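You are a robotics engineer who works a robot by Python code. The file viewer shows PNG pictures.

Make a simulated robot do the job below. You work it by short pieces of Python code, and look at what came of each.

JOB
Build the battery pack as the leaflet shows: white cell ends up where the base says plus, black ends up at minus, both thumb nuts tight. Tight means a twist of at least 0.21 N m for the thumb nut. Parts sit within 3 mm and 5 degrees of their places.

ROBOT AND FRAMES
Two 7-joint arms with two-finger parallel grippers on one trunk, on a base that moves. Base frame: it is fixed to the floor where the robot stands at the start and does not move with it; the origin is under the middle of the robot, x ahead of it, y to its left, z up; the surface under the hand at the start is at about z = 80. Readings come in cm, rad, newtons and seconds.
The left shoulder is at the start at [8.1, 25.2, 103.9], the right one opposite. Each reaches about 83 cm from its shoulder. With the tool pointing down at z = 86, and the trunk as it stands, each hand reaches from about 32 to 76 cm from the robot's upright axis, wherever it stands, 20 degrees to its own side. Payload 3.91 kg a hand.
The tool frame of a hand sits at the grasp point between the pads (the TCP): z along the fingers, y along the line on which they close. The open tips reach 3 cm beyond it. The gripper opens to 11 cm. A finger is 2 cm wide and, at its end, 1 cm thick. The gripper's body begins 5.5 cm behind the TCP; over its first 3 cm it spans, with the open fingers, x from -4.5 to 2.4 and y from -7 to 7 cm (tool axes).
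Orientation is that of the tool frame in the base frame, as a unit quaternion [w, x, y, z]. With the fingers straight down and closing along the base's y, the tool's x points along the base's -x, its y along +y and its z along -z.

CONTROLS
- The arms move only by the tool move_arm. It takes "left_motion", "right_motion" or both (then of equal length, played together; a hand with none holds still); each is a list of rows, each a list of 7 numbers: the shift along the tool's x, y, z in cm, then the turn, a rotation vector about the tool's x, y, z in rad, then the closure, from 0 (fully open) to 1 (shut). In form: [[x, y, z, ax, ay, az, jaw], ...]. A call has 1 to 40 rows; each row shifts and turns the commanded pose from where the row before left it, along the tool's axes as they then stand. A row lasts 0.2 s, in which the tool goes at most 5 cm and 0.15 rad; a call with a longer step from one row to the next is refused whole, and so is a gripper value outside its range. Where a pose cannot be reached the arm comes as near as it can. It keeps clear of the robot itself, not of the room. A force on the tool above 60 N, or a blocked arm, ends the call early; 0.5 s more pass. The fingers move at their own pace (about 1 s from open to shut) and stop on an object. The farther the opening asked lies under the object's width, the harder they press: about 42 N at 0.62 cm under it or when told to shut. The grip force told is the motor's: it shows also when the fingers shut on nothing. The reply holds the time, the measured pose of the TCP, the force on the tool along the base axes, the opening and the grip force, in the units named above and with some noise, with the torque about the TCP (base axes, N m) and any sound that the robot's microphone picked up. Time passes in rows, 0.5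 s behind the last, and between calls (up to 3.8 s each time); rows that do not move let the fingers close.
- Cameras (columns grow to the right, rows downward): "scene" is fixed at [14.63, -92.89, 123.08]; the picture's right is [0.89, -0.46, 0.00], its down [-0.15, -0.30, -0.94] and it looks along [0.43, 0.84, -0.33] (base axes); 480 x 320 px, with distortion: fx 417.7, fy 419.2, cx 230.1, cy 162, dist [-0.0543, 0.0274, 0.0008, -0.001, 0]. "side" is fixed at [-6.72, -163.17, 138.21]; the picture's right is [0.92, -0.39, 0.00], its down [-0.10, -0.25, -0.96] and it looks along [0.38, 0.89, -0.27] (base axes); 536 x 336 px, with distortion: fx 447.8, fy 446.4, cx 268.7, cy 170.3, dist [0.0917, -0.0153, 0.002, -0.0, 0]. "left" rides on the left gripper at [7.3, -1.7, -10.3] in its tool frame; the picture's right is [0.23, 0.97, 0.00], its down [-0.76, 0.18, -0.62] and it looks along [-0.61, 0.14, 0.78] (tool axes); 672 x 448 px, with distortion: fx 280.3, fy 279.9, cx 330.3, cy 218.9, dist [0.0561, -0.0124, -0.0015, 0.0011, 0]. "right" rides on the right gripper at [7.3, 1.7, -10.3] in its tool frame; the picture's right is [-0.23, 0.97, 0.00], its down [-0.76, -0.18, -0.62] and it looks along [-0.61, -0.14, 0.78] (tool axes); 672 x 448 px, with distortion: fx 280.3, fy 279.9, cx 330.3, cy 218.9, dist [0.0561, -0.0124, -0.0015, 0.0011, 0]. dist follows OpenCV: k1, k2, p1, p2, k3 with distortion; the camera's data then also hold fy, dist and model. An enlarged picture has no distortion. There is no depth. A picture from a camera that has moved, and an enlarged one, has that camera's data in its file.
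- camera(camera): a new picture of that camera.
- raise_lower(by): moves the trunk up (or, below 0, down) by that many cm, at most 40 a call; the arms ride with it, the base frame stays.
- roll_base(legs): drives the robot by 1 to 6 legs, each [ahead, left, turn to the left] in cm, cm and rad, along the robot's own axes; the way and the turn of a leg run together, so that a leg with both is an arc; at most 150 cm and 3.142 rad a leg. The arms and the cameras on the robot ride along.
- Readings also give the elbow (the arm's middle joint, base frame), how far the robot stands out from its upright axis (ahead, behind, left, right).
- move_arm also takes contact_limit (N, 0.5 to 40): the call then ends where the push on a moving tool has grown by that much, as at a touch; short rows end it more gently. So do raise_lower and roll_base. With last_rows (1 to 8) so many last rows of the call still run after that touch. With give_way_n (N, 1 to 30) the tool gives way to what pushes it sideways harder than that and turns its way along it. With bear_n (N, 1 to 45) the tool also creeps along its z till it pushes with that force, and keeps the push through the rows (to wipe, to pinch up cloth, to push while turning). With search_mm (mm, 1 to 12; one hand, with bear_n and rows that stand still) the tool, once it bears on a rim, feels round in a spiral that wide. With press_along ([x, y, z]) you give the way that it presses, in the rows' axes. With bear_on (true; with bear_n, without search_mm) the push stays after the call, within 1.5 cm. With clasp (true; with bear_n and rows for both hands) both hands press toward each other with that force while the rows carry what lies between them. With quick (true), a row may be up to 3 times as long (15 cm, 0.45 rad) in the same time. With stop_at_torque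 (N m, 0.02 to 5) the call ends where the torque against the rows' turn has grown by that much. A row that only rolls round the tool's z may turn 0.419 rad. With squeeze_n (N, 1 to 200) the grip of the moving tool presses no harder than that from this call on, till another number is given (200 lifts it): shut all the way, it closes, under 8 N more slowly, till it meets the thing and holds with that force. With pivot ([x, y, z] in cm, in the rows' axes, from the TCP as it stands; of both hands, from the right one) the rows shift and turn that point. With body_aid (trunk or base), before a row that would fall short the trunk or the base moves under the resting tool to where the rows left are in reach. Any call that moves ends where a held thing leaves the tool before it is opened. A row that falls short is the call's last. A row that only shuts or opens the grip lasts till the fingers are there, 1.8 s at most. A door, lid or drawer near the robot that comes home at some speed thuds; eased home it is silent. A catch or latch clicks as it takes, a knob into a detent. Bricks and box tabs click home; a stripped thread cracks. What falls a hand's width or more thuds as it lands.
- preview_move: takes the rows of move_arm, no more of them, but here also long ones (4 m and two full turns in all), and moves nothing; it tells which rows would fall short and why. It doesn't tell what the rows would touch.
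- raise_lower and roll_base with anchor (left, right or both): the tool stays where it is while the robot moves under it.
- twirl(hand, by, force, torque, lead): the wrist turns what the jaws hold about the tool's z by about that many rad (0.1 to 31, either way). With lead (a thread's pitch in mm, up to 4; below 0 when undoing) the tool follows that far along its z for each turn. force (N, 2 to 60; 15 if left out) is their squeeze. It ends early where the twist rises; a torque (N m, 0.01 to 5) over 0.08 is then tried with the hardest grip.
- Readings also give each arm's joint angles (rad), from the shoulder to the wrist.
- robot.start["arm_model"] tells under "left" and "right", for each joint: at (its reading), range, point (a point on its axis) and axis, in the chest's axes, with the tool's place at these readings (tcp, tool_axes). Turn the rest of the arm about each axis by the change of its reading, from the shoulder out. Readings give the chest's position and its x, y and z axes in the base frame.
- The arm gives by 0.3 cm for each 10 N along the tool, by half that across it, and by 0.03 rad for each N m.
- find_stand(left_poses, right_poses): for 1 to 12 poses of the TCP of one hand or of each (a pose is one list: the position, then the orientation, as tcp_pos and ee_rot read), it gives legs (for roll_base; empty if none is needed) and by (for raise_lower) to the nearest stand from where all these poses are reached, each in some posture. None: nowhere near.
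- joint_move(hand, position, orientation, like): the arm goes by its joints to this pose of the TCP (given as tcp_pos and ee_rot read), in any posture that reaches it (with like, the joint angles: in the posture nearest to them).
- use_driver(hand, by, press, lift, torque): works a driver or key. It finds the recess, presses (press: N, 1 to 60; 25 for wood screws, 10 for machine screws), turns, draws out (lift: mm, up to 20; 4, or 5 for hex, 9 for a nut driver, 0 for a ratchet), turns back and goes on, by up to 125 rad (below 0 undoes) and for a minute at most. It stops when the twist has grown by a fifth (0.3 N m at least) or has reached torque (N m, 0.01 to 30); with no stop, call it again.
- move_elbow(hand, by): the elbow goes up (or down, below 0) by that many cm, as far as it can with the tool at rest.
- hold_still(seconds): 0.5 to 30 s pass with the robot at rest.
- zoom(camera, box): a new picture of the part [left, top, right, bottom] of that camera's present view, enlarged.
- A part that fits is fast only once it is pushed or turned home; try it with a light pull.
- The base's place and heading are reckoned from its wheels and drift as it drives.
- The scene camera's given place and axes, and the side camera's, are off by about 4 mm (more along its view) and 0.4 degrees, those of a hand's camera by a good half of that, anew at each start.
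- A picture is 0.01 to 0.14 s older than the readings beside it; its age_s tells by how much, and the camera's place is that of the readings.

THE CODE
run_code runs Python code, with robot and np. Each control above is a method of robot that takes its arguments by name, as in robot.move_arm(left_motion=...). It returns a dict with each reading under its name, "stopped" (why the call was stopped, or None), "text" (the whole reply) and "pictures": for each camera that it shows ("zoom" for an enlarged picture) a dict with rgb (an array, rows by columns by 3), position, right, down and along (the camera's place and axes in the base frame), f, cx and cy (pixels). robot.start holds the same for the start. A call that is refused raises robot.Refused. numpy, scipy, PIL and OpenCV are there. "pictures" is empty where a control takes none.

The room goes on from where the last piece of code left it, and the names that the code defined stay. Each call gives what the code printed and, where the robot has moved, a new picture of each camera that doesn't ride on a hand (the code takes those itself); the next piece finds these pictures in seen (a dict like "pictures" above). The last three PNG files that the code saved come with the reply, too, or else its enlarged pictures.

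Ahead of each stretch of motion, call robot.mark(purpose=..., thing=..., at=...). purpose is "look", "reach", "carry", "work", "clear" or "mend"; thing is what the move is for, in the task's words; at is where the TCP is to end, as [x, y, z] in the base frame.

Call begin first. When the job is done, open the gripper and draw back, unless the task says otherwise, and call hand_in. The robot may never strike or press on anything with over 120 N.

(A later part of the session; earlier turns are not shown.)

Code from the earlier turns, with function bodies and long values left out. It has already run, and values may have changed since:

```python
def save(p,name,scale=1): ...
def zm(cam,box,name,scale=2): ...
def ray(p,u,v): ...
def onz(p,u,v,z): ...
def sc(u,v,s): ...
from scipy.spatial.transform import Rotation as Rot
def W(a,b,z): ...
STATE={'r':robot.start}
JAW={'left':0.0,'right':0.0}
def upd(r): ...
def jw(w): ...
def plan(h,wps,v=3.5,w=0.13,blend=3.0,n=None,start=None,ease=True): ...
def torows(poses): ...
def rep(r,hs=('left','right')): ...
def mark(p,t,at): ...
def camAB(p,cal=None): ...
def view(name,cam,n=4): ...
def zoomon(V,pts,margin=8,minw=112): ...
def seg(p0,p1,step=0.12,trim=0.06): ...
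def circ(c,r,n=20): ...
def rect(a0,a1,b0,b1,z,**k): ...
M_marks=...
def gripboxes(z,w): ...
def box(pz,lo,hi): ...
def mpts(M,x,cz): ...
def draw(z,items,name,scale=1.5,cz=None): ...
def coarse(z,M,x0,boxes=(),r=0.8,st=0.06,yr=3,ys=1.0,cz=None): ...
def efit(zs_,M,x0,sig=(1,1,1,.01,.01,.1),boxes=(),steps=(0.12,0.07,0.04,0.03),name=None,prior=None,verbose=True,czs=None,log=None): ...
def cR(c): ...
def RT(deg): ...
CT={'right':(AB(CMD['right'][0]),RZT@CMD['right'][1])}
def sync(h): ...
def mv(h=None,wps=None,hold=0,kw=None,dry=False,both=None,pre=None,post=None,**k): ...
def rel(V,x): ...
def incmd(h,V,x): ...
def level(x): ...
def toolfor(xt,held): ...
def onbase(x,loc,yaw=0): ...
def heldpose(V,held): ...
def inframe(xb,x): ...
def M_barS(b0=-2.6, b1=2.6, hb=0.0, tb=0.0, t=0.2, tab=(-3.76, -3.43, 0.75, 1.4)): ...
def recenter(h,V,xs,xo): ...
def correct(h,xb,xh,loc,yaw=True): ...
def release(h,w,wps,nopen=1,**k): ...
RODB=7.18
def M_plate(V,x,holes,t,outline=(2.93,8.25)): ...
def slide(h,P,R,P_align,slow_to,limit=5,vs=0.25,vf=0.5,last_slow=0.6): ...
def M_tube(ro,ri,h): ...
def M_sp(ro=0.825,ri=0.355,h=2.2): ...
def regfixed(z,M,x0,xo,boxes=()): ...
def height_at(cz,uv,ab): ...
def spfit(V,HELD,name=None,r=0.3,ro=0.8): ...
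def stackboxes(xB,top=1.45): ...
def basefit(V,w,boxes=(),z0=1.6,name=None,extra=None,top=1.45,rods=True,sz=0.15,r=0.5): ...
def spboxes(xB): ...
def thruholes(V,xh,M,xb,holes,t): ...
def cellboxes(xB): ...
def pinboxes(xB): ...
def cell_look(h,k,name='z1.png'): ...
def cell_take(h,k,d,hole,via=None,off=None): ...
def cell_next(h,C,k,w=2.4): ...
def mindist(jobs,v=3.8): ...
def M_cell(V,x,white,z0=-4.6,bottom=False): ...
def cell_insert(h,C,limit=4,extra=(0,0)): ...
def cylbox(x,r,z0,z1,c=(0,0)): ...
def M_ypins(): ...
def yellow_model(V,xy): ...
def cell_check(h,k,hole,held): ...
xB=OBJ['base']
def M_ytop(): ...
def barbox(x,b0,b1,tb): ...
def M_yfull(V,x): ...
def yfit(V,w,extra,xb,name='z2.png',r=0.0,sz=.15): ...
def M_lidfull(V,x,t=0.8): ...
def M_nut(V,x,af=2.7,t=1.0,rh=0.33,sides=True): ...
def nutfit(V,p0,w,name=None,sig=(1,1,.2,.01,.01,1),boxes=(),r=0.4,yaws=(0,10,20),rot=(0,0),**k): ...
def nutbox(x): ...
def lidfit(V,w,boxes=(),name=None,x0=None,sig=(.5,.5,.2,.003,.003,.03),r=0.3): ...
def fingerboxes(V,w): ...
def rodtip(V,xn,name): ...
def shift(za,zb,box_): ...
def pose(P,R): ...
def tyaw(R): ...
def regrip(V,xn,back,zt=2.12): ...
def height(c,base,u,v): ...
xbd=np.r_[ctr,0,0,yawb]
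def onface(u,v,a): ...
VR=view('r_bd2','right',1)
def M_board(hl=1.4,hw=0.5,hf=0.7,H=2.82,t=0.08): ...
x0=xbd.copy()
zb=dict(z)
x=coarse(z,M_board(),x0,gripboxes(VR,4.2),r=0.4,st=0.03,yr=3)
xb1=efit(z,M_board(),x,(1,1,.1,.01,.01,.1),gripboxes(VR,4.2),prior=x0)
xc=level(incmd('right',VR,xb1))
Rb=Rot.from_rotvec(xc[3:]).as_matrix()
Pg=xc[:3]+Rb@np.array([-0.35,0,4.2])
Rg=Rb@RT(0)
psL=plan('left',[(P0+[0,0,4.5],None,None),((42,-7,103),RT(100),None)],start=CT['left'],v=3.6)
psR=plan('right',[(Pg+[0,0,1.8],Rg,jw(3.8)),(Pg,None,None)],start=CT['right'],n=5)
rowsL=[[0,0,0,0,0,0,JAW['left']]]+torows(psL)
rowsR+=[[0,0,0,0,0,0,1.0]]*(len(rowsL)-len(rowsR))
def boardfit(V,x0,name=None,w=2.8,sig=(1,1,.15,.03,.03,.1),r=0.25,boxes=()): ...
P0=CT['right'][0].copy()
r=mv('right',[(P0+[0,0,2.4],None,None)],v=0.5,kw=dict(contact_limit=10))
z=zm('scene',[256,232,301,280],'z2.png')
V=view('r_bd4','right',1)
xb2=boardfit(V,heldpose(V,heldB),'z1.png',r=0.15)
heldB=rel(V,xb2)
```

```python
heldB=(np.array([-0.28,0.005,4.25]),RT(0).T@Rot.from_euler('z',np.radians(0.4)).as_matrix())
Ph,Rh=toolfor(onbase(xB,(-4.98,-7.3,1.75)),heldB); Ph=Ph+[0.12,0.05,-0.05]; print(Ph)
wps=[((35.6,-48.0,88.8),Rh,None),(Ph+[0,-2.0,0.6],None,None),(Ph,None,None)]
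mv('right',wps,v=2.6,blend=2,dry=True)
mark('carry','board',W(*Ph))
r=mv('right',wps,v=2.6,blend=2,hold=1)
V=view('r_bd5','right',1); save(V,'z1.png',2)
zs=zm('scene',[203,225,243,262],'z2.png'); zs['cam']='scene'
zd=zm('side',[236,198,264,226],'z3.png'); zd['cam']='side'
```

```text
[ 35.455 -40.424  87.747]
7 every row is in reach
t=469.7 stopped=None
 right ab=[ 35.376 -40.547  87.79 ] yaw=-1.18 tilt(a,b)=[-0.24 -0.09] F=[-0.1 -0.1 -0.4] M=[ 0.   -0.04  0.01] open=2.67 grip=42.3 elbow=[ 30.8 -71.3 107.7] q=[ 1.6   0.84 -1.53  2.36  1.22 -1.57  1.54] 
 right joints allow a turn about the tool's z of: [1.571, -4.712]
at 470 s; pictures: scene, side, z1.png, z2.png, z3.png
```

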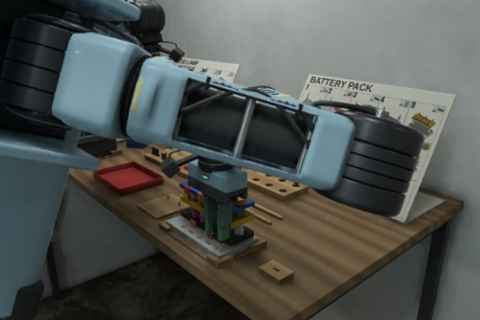

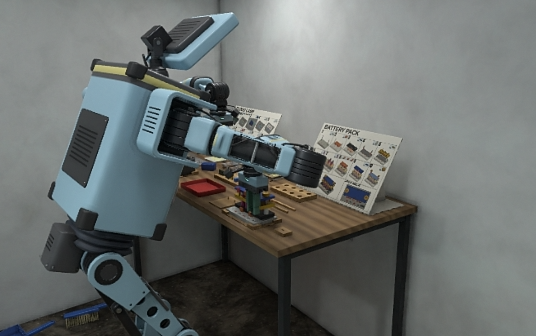

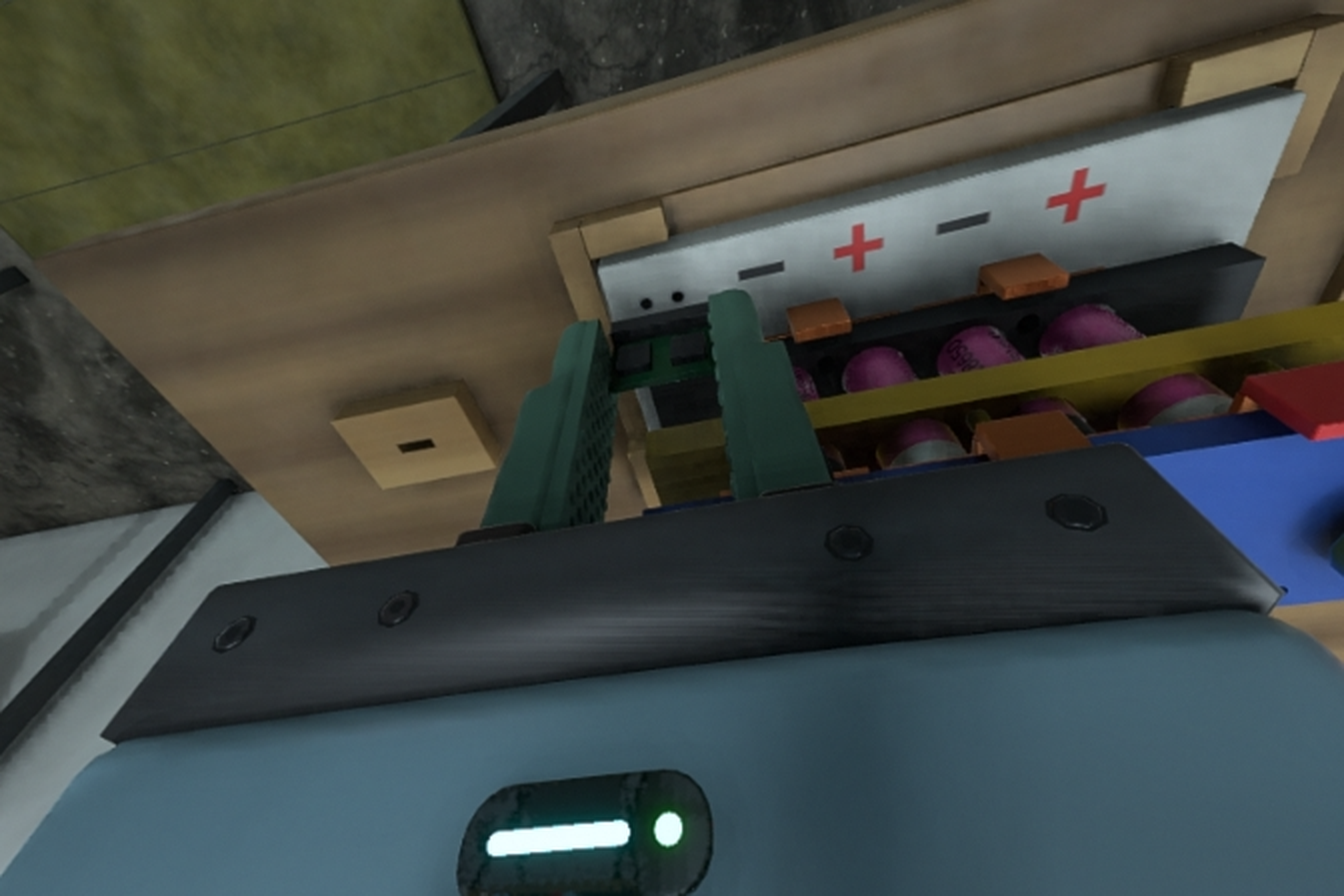

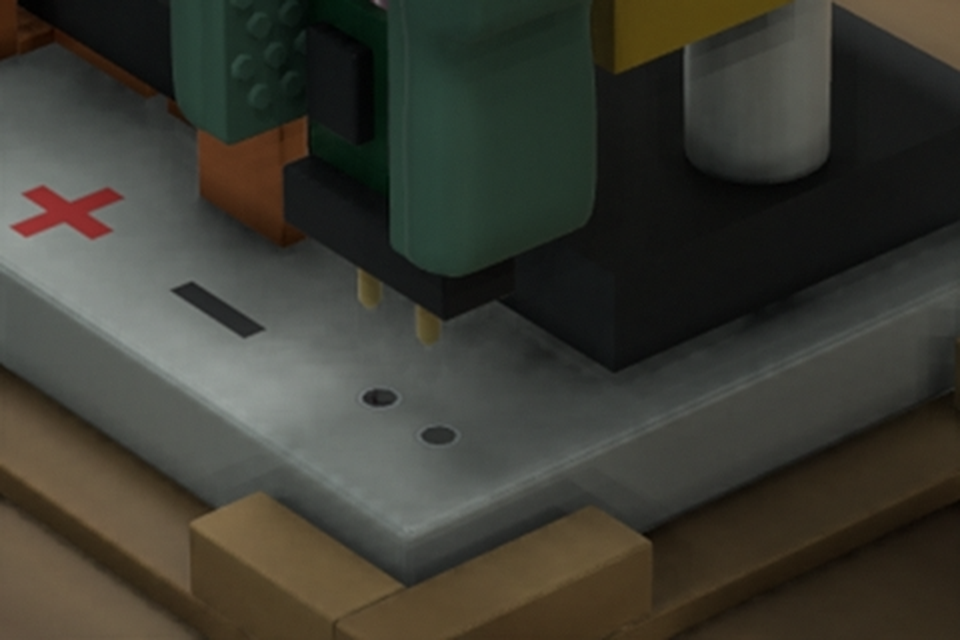

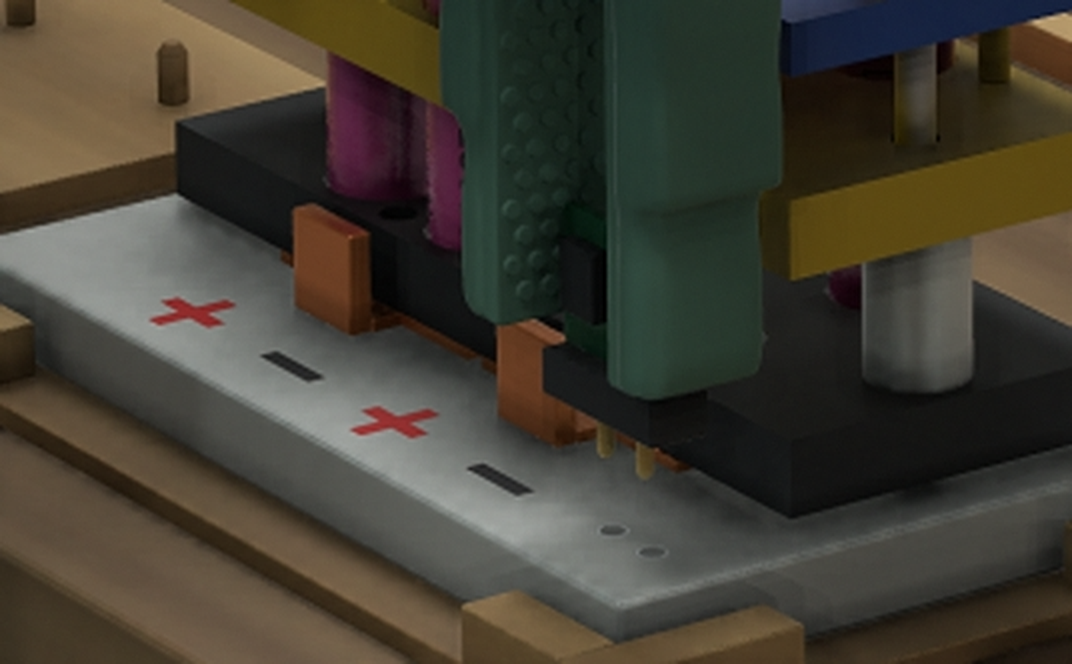

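```python
xh=boardfit(V,heldpose(V,heldB),'z1.png',r=0.15,sig=(1,1,.05,.01,.01,.1)); print(rel(V,xh)[0])
bbx=[box(xh,(-.55,-1.45,-0.05),(.55,1.45,2.9))]
xb=basefit(V,2.8,boxes=bbx,z0=7.2,top=5.05,rods=False,name='z2.png')
print('board in base',inframe(xb,xh))
# fixed cameras: pin tips against holes
def off(c,tips,holes):
    H=np.mean([onz(c,*sc(u,v,2),81.8) for u,v in holes],0); o,d=ray(c,*sc(*np.mean(tips,0),2))
    n=np.array([d[1],-d[0]]); n/=np.linalg.norm(n); lat=(o[:2]-H[:2])@n
    t=((H[:2]-o[:2])@d[:2])/(d[:2]@d[:2]); return n,lat,(o+t*d)[2]-81.8,H
print(off(camAB(zs),[(370.5,310),(429,347)],[(379.5,397.5),(438.5,435.5)]))
print(off(camAB(zd,cal=np.zeros(6)),[(605,460),(645.5,481)],[(612.5,530.5),(652.5,552)]))
```

```text
fit pos [ 35.57  -40.365  83.67 ] rot [-0.22 -0.54 -1.16] n 254 inl 218 sd [0.019 0.015 0.039] [0.41 0.2  0.35]
[-0.289 -0.087  4.282]
base fit pos [ 40.657 -33.092  81.796] rot [ 0.   -0.   -0.88] n 145 inl 116 sd [0.014 0.015 0.031] [0.11 0.11 0.1 ]
board in base (array([-4.975, -7.351,  1.875]), array([-0.216, -0.541, -0.276]))
(array([ 0.775, -0.632]), np.float64(-0.08860583311185477), np.float64(1.064649245203313), array([ 35.591, -40.376,  81.8  ]))
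(array([ 0.83 , -0.558]), np.float64(-0.0918814075826467), np.float64(1.0675882047260217), array([ 34.931, -41.359,  81.8  ]))
at 470 s; pictures: z1.png, z2.png
```

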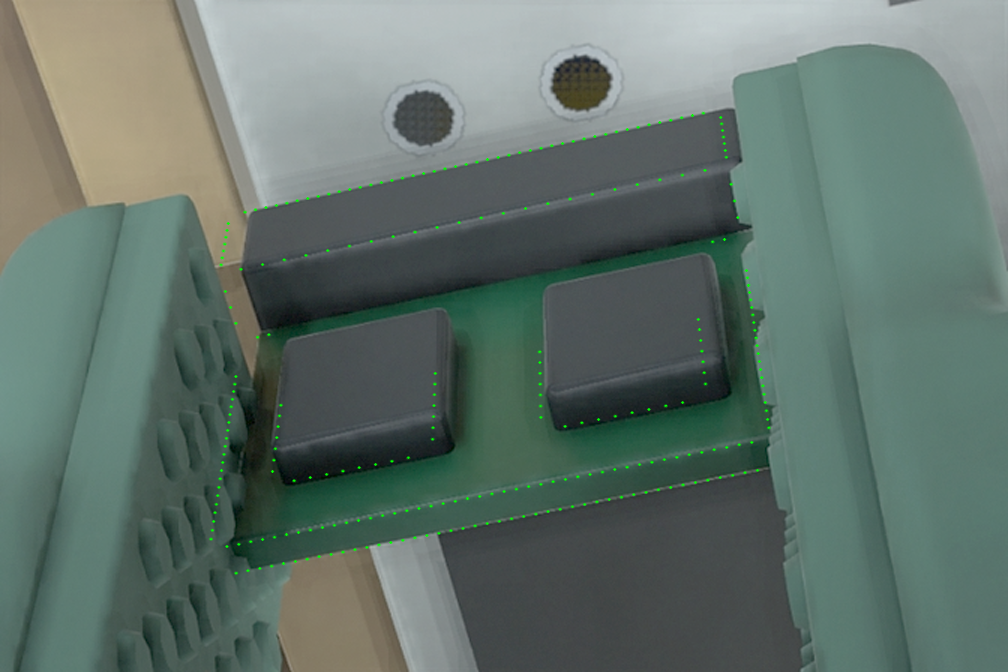

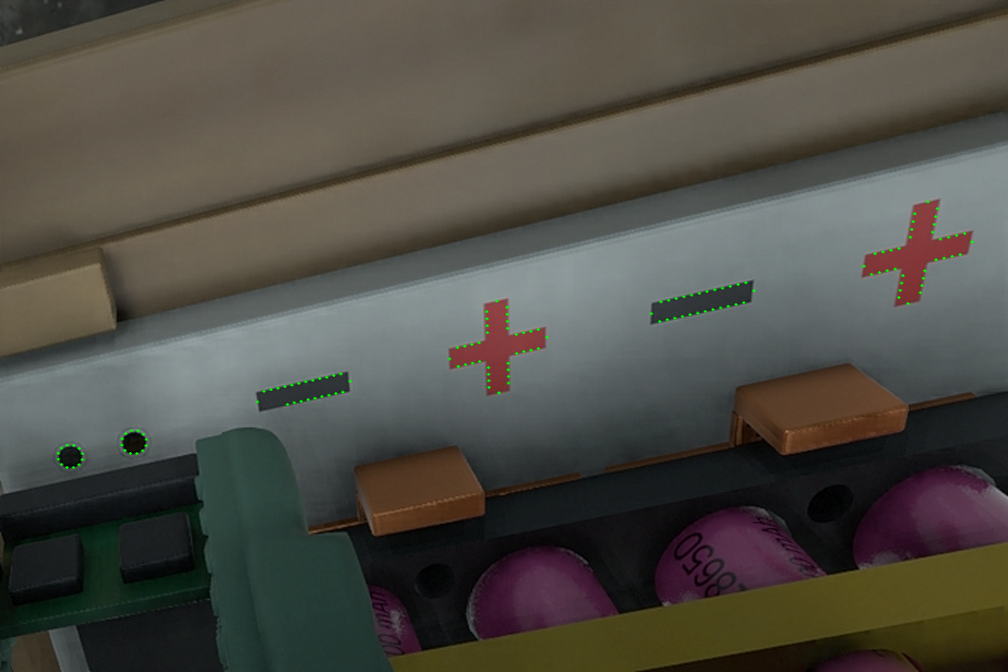

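```python
P0,R0=CT['right']; Pseat=P0+[0.06,-0.045,-1.93]; Z0=STATE['r']['right_tcp_pos'][2]
a=plan('right',[(Pseat+[0,0,1.5],None,None)],start=CT['right'],n=2,ease=False)
b=plan('right',[(Pseat+[0,0,-0.1],None,None)],start=a[-1][:2],v=0.15,ease=False)
ps=a+b[1:]
mark('carry','board',W(*Pseat))
r=upd(robot.move_arm(right_motion=torows(ps),contact_limit=4)); CT['right']=ps[-1][:2]; rep(r,('right',)); print('went down',Z0-r['right_tcp_pos'][2])
zs=zm('scene',[203,225,243,262],'z2.png'); zs['cam']='scene'
zd=zm('side',[236,198,264,226],'z3.png'); zd['cam']='side'
```

```text
t=472.2 stopped=stopped in row 10 (right hand): the force on the tool changed by as much as was asked; the commanded pose now lies on the row's line, as far along as the tool got
 right ab=[ 35.439 -40.582  86.45 ] yaw=-1.07 tilt(a,b)=[-0.11  0.01] F=[ 0.4  0.1 -0.2] M=[-0.01 -0.05  0.02] open=2.67 grip=42.3 elbow=[ 30.5 -70.7 107. ] q=[ 1.57  0.84 -1.55  2.34  1.18 -1.56  1.52] 
 right joints allow a turn about the tool's z of: [1.745, -4.712] | stopped in row 10 (right hand): the force on the tool changed by as much as was asked; the commanded pose now lies on the row's line, as far along as the tool got
went down 1.3400000000000034
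at 472 s; pictures: scene, side, z2.png, z3.png
```

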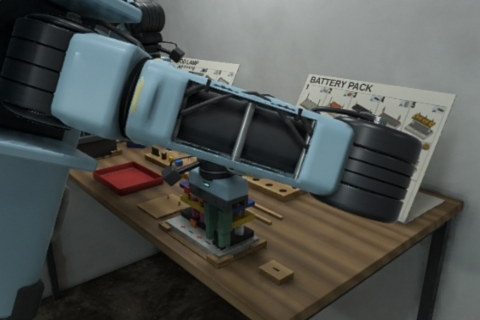

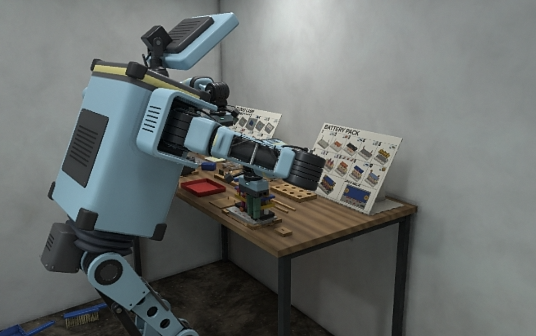

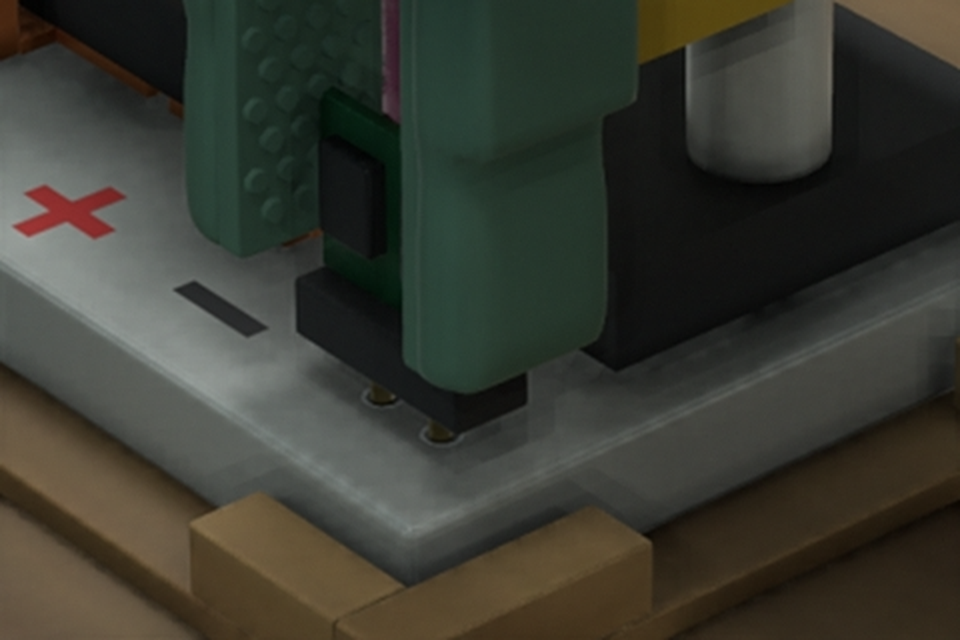

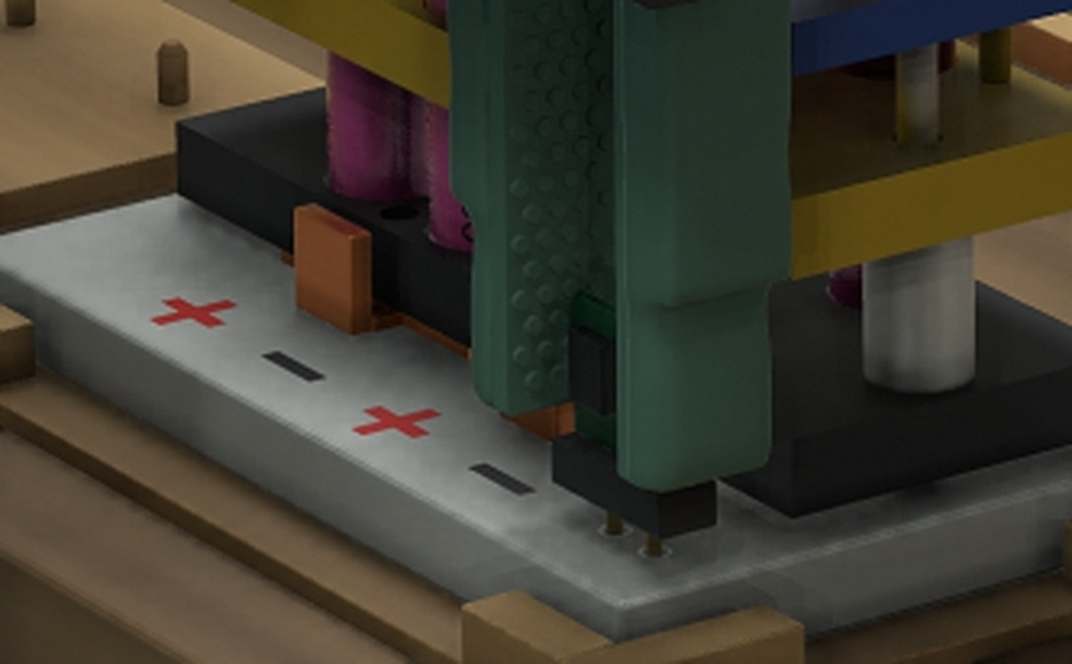

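```python
sync('right')
mark('work','board',W(*Pseat))
r=upd(robot.move_arm(right_motion=[[0,0,0.09,0,0,0,1.0]]*15,contact_limit=22)); rep(r,('right',)); print('went down',Z0-r['right_tcp_pos'][2])
sync('right')
zs=zm('scene',[203,225,243,262],'z2.png'); zs['cam']='scene'
zd=zm('side',[236,198,264,226],'z3.png'); zd['cam']='side'
V=view('r_bd6','right',1)
xh=boardfit(V,heldpose(V,heldB),'z1.png',r=0,sig=(.05,.05,.1,.01,.02,.1)); print(rel(V,xh)[0])
xb=basefit(V,2.8,boxes=[box(xh,(-.55,-1.45,-0.05),(.55,1.45,2.9))],z0=7.2,top=5.05,rods=False)
print('board in base',inframe(xb,xh))
```

```text
t=475.6 stopped=None
 right ab=[ 35.344 -40.55   85.95 ] yaw=-0.95 tilt(a,b)=[0. 0.] F=[-1.9 -2.6 18.3] M=[-0.02  0.05  0.04] open=2.67 grip=42.7 elbow=[ 30.6 -71.  107. ] q=[ 1.56  0.84 -1.56  2.33  1.16 -1.55  1.52] 
 right joints allow a turn about the tool's z of: [1.571, -4.712] | heard: snap
went down 1.8400000000000034
 fit pos [ 35.708 -40.22   81.621] rot [-0.02 -0.58 -0.74] n 258 inl 231 sd [0.023 0.015 0.051] [0.4  0.24 0.34]
[-0.313  0.009  4.336]
base fit pos [ 40.645 -33.038  81.857] rot [ 0.   -0.   -0.69] n 111 inl 98 sd [0.023 0.026 0.045] [0.11 0.11 0.12]
board in base (array([-4.849, -7.241, -0.236]), array([-0.014, -0.575, -0.053]))
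at 476 s; pictures: scene, side, z2.png, z3.png, z1.png
```

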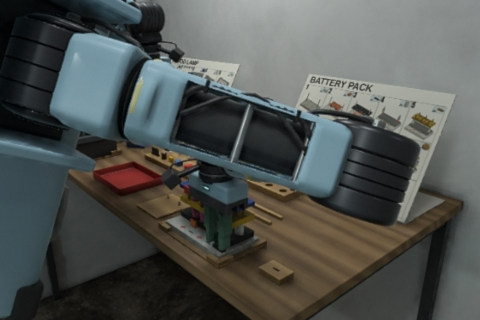

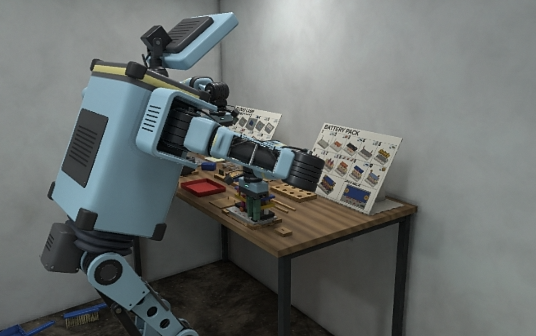

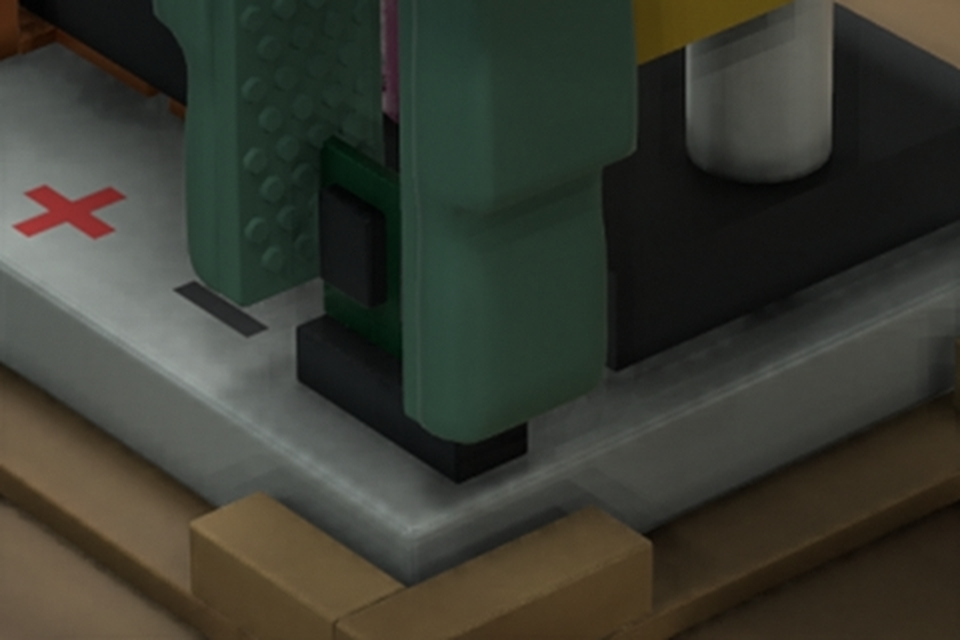

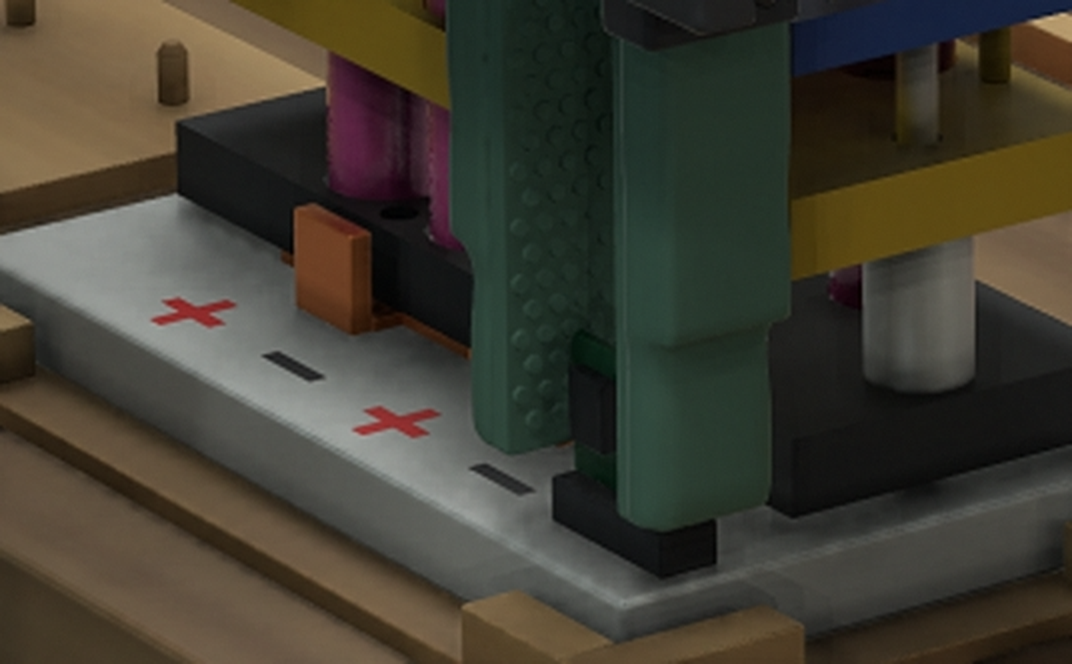

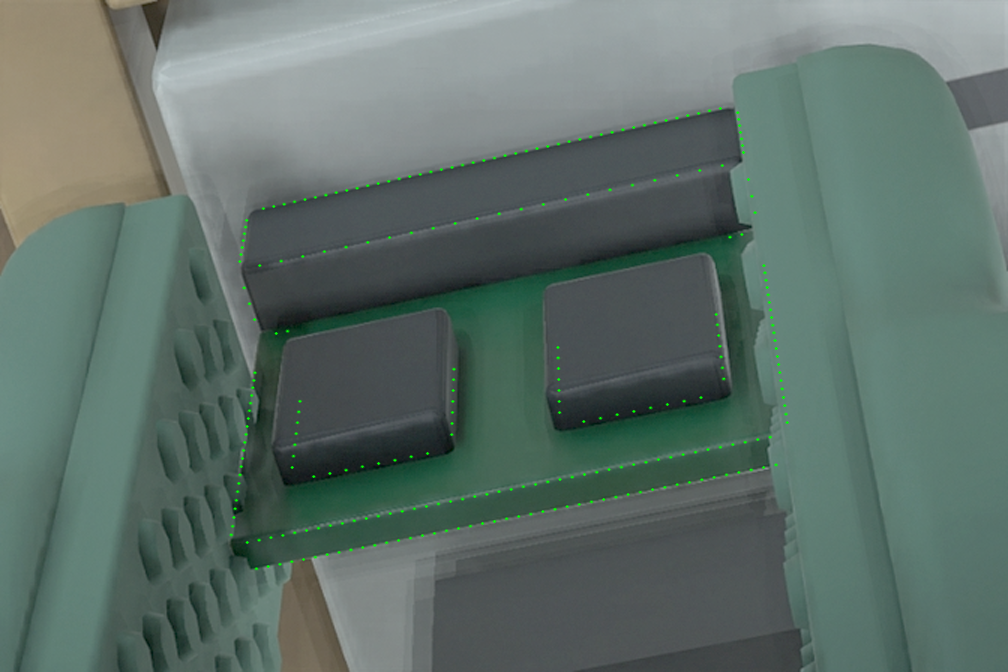

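```python
zs_home=zs
mark('work','board',W(*(Pseat+[0,0,0.1])))
r=upd(robot.move_arm(right_motion=[[0,0,-0.17,0,0,0,1.0]]*5+[[0,0,0,0,0,0,1.0]]*3)); rep(r,('right',)); print(r.get('right_mean force'),'went down',Z0-r['right_tcp_pos'][2])
zs=zm('scene',[203,225,243,262],'z2.png'); zs['cam']='scene'
for nm,bx_ in (('foot left',(280,310,350,410)),('foot corner',(430,450,500,500)),('plus',(5,180,135,245)),('base corner',(370,500,450,590))): print(nm,shift(zs_home,zs,bx_))
```

```text
t=477.2 stopped=None
 right ab=[ 35.361 -40.564  85.95 ] yaw=-1.07 tilt(a,b)=[-0.11  0.01] F=[-0.6  0.8 -3.4] M=[0.04 0.   0.06] open=2.67 grip=41.8 elbow=[ 30.6 -71.  107. ] q=[ 1.55  0.84 -1.55  2.33  1.16 -1.55  1.52] 
 right joints allow a turn about the tool's z of: [1.571, -4.712]
[-0.64, 0.54, -3.45] went down 1.8400000000000034
foot left [ 0.15 -0.44]
foot corner [ 0.08 -0.24]
plus [-0.01 -0.12]
base corner [-0.25 -0.25]
at 477 s; pictures: scene, side, z2.png
```

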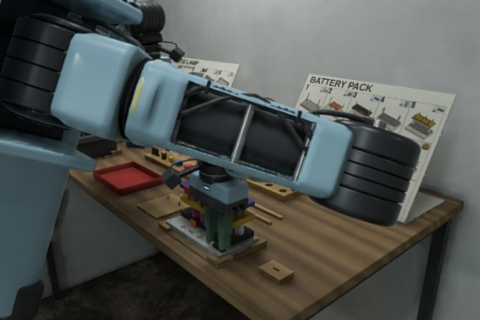

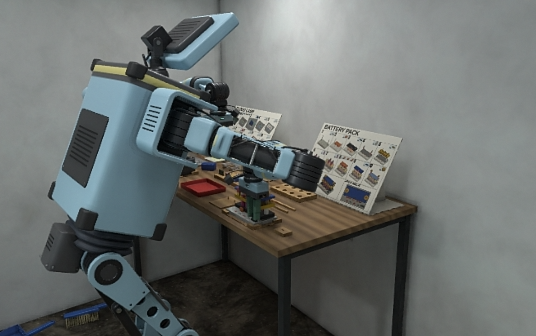

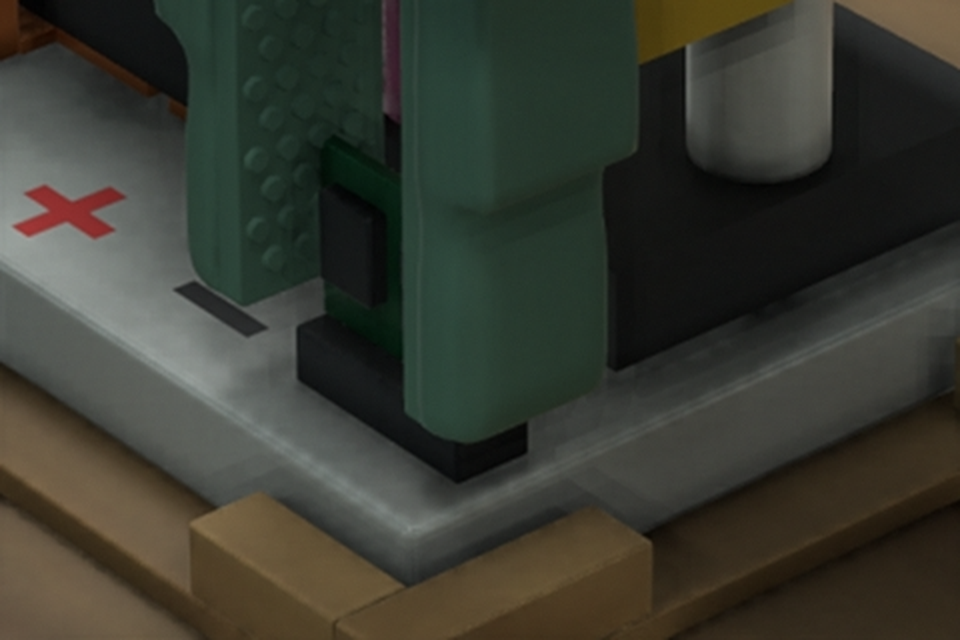

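```python
sync('right'); P0=CT['right'][0].copy()
Pend=np.array([42,-58,104.])
wps=[(P0+[-0.4,0,4],None,None),(P0+[-0.4,-1.0,10],None,None),(Pend,RT(15),None)]
mv('right',wps,v=3.2,dry=True)
mark('clear','board',W(*Pend))
r=release('right',4.0,wps,v=3.2)
zs=zm('scene',[155,170,275,272],'z2.png'); zs['cam']='scene'
zd=zm('side',[218,180,282,230],'z3.png'); zd['cam']='side'
V=view('r_end','right',1); save(V,'z1.png',2)
```

```text
11 every row is in reach
t=480.3 stopped=None
 right ab=[ 42.022 -58.215 104.25 ] yaw=14.77 tilt(a,b)=[-0.57 -0.01] F=[ 0.9 -0.1 -0.5] M=[0.   0.01 0.  ] open=4.04 grip=0.1 elbow=[ 20.9 -79.4 116. ] q=[ 1.84  1.28 -1.2   2.14  1.67 -1.8   0.62] 
 right joints allow a turn about the tool's z of: [2.269, -3.491]
at 480 s; pictures: scene, side, z2.png, z3.png, z1.png
```

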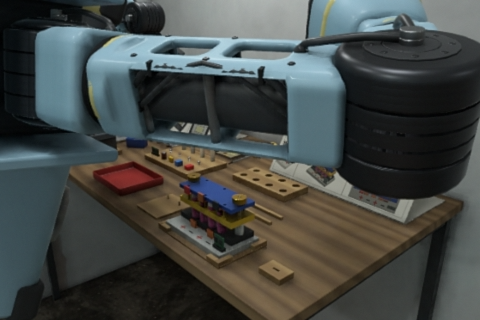

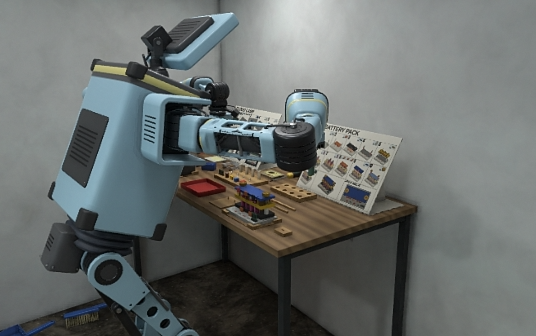

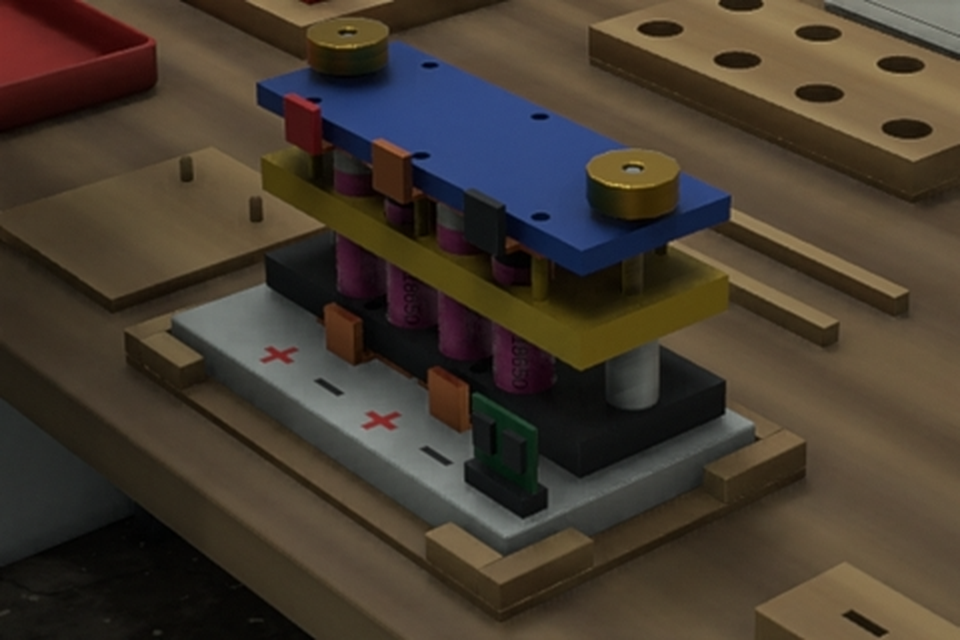

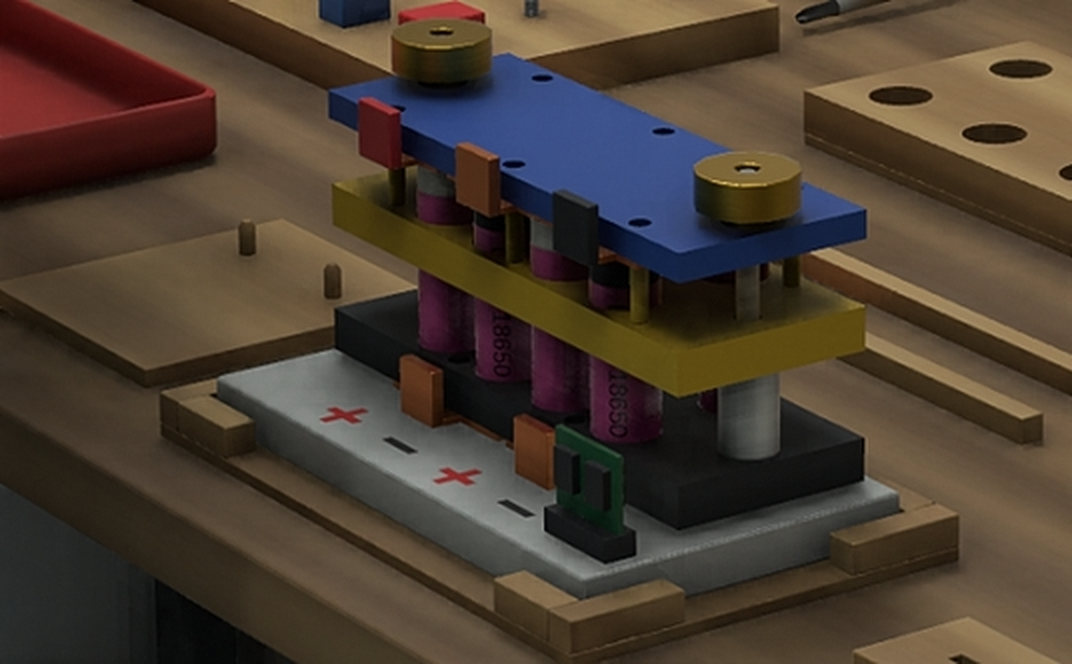

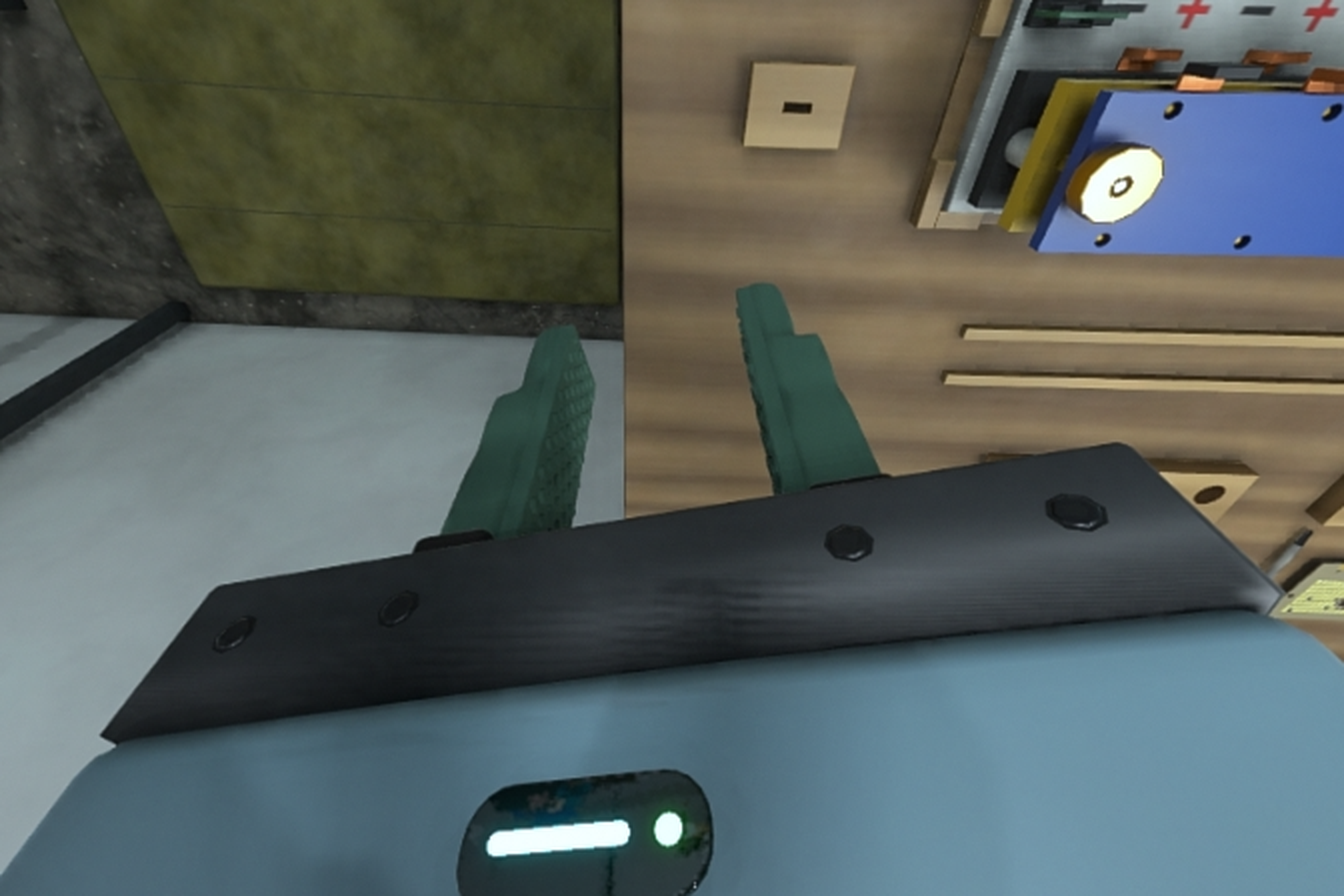

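```python
cz=camAB(zs)
Mall=np.vstack([M_marks[M_marks[:,1]>-5.5],rect(-2.93,2.93,-8.25,8.25,7.7,step=0.25),seg((-2.93,-8.25,5),(-2.93,8.25,5),0.25),seg((-2.93,-8.25,5),(2.93,-8.25,5),0.25),seg((-2.93,-8.25,1.4),(-2.93,8.25,1.4),0.25),seg((-2.93,-8.25,1.4),(2.93,-8.25,1.4),0.25)])
xe=efit(zs,Mall,xB,(.5,.5,.2,.003,.003,.03),steps=(0.2,0.12,0.06,0.04))
extra=np.vstack([rect(-3.78,-3.42,b-.75,b+.75,8.3,step=0.1) for b in (4.7,0,-4.7)]+[rect(-3.76,-3.43,b-.75,b+.75,1.6,step=0.1) for b in (2.8,-2.8)]+[circ((0,b,9.05),1.38,36) for b in (RODB,-RODB)]+[rect(-5.06,-4.9,-8.7,-5.9,2.82,step=0.1),seg((-5.48,-8.7,0),(-5.48,-5.9,0),0.1),seg((-5.48,-8.7,0),(-4.48,-8.7,0),0.1)])
draw(zs,[(Mall,xe,[]),(extra,xe,[])],'z1.png')
xn=nutfit(V,onbase(xB,(0,-RODB,9.03))[:3],4.0,None,r=0.4); print('right nut yaw',np.degrees(xn[5]))
VL=view('l_end','left',1); save(VL,'z2.png',2)
zz=zm('scene',[60,110,400,300],'z3.png')
```

```text
fit pos [ 40.742 -33.065  81.779] rot [ 0.11 -0.05 -0.69] n 452 inl 269 sd [0.035 0.047 0.027] [0.07 0.09 0.11]
 fit pos [ 40.661 -40.364  90.864] rot [0.07 0.13 0.26] n 90 inl 90 sd [0.02  0.06  0.081] [0.42 0.44 1.95]
right nut yaw 0.2638658473269495
at 480 s; pictures: z1.png, z2.png, z3.png
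```

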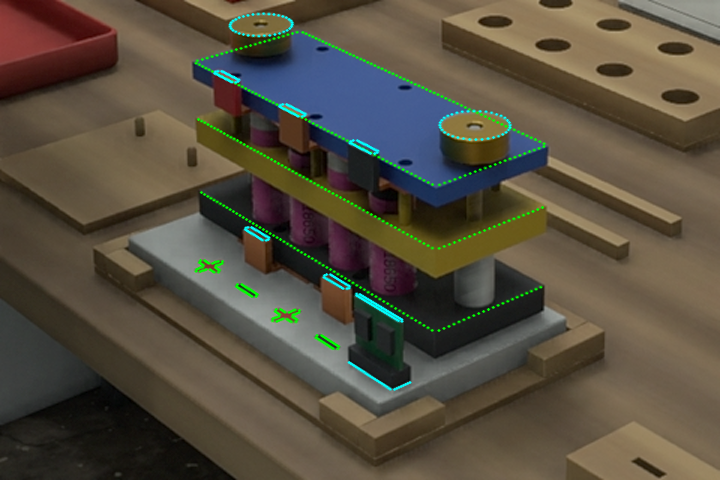

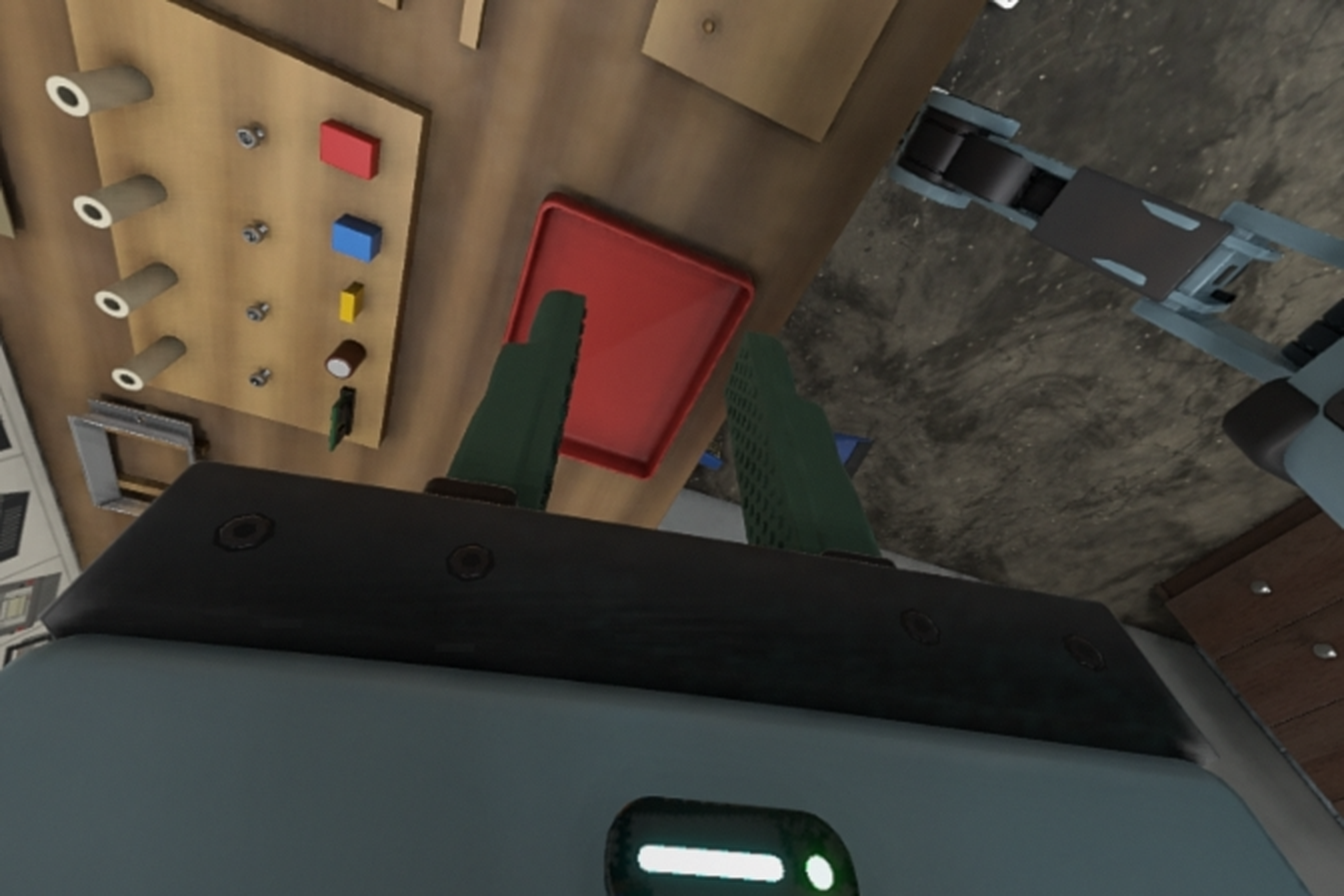

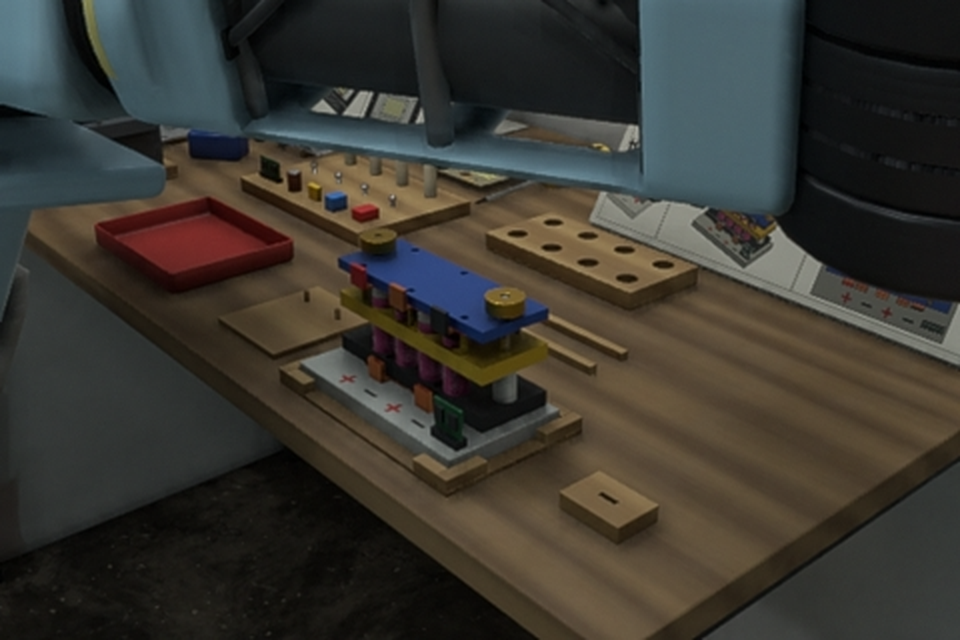

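Request:
hand_in()

```text
Handed in.
```

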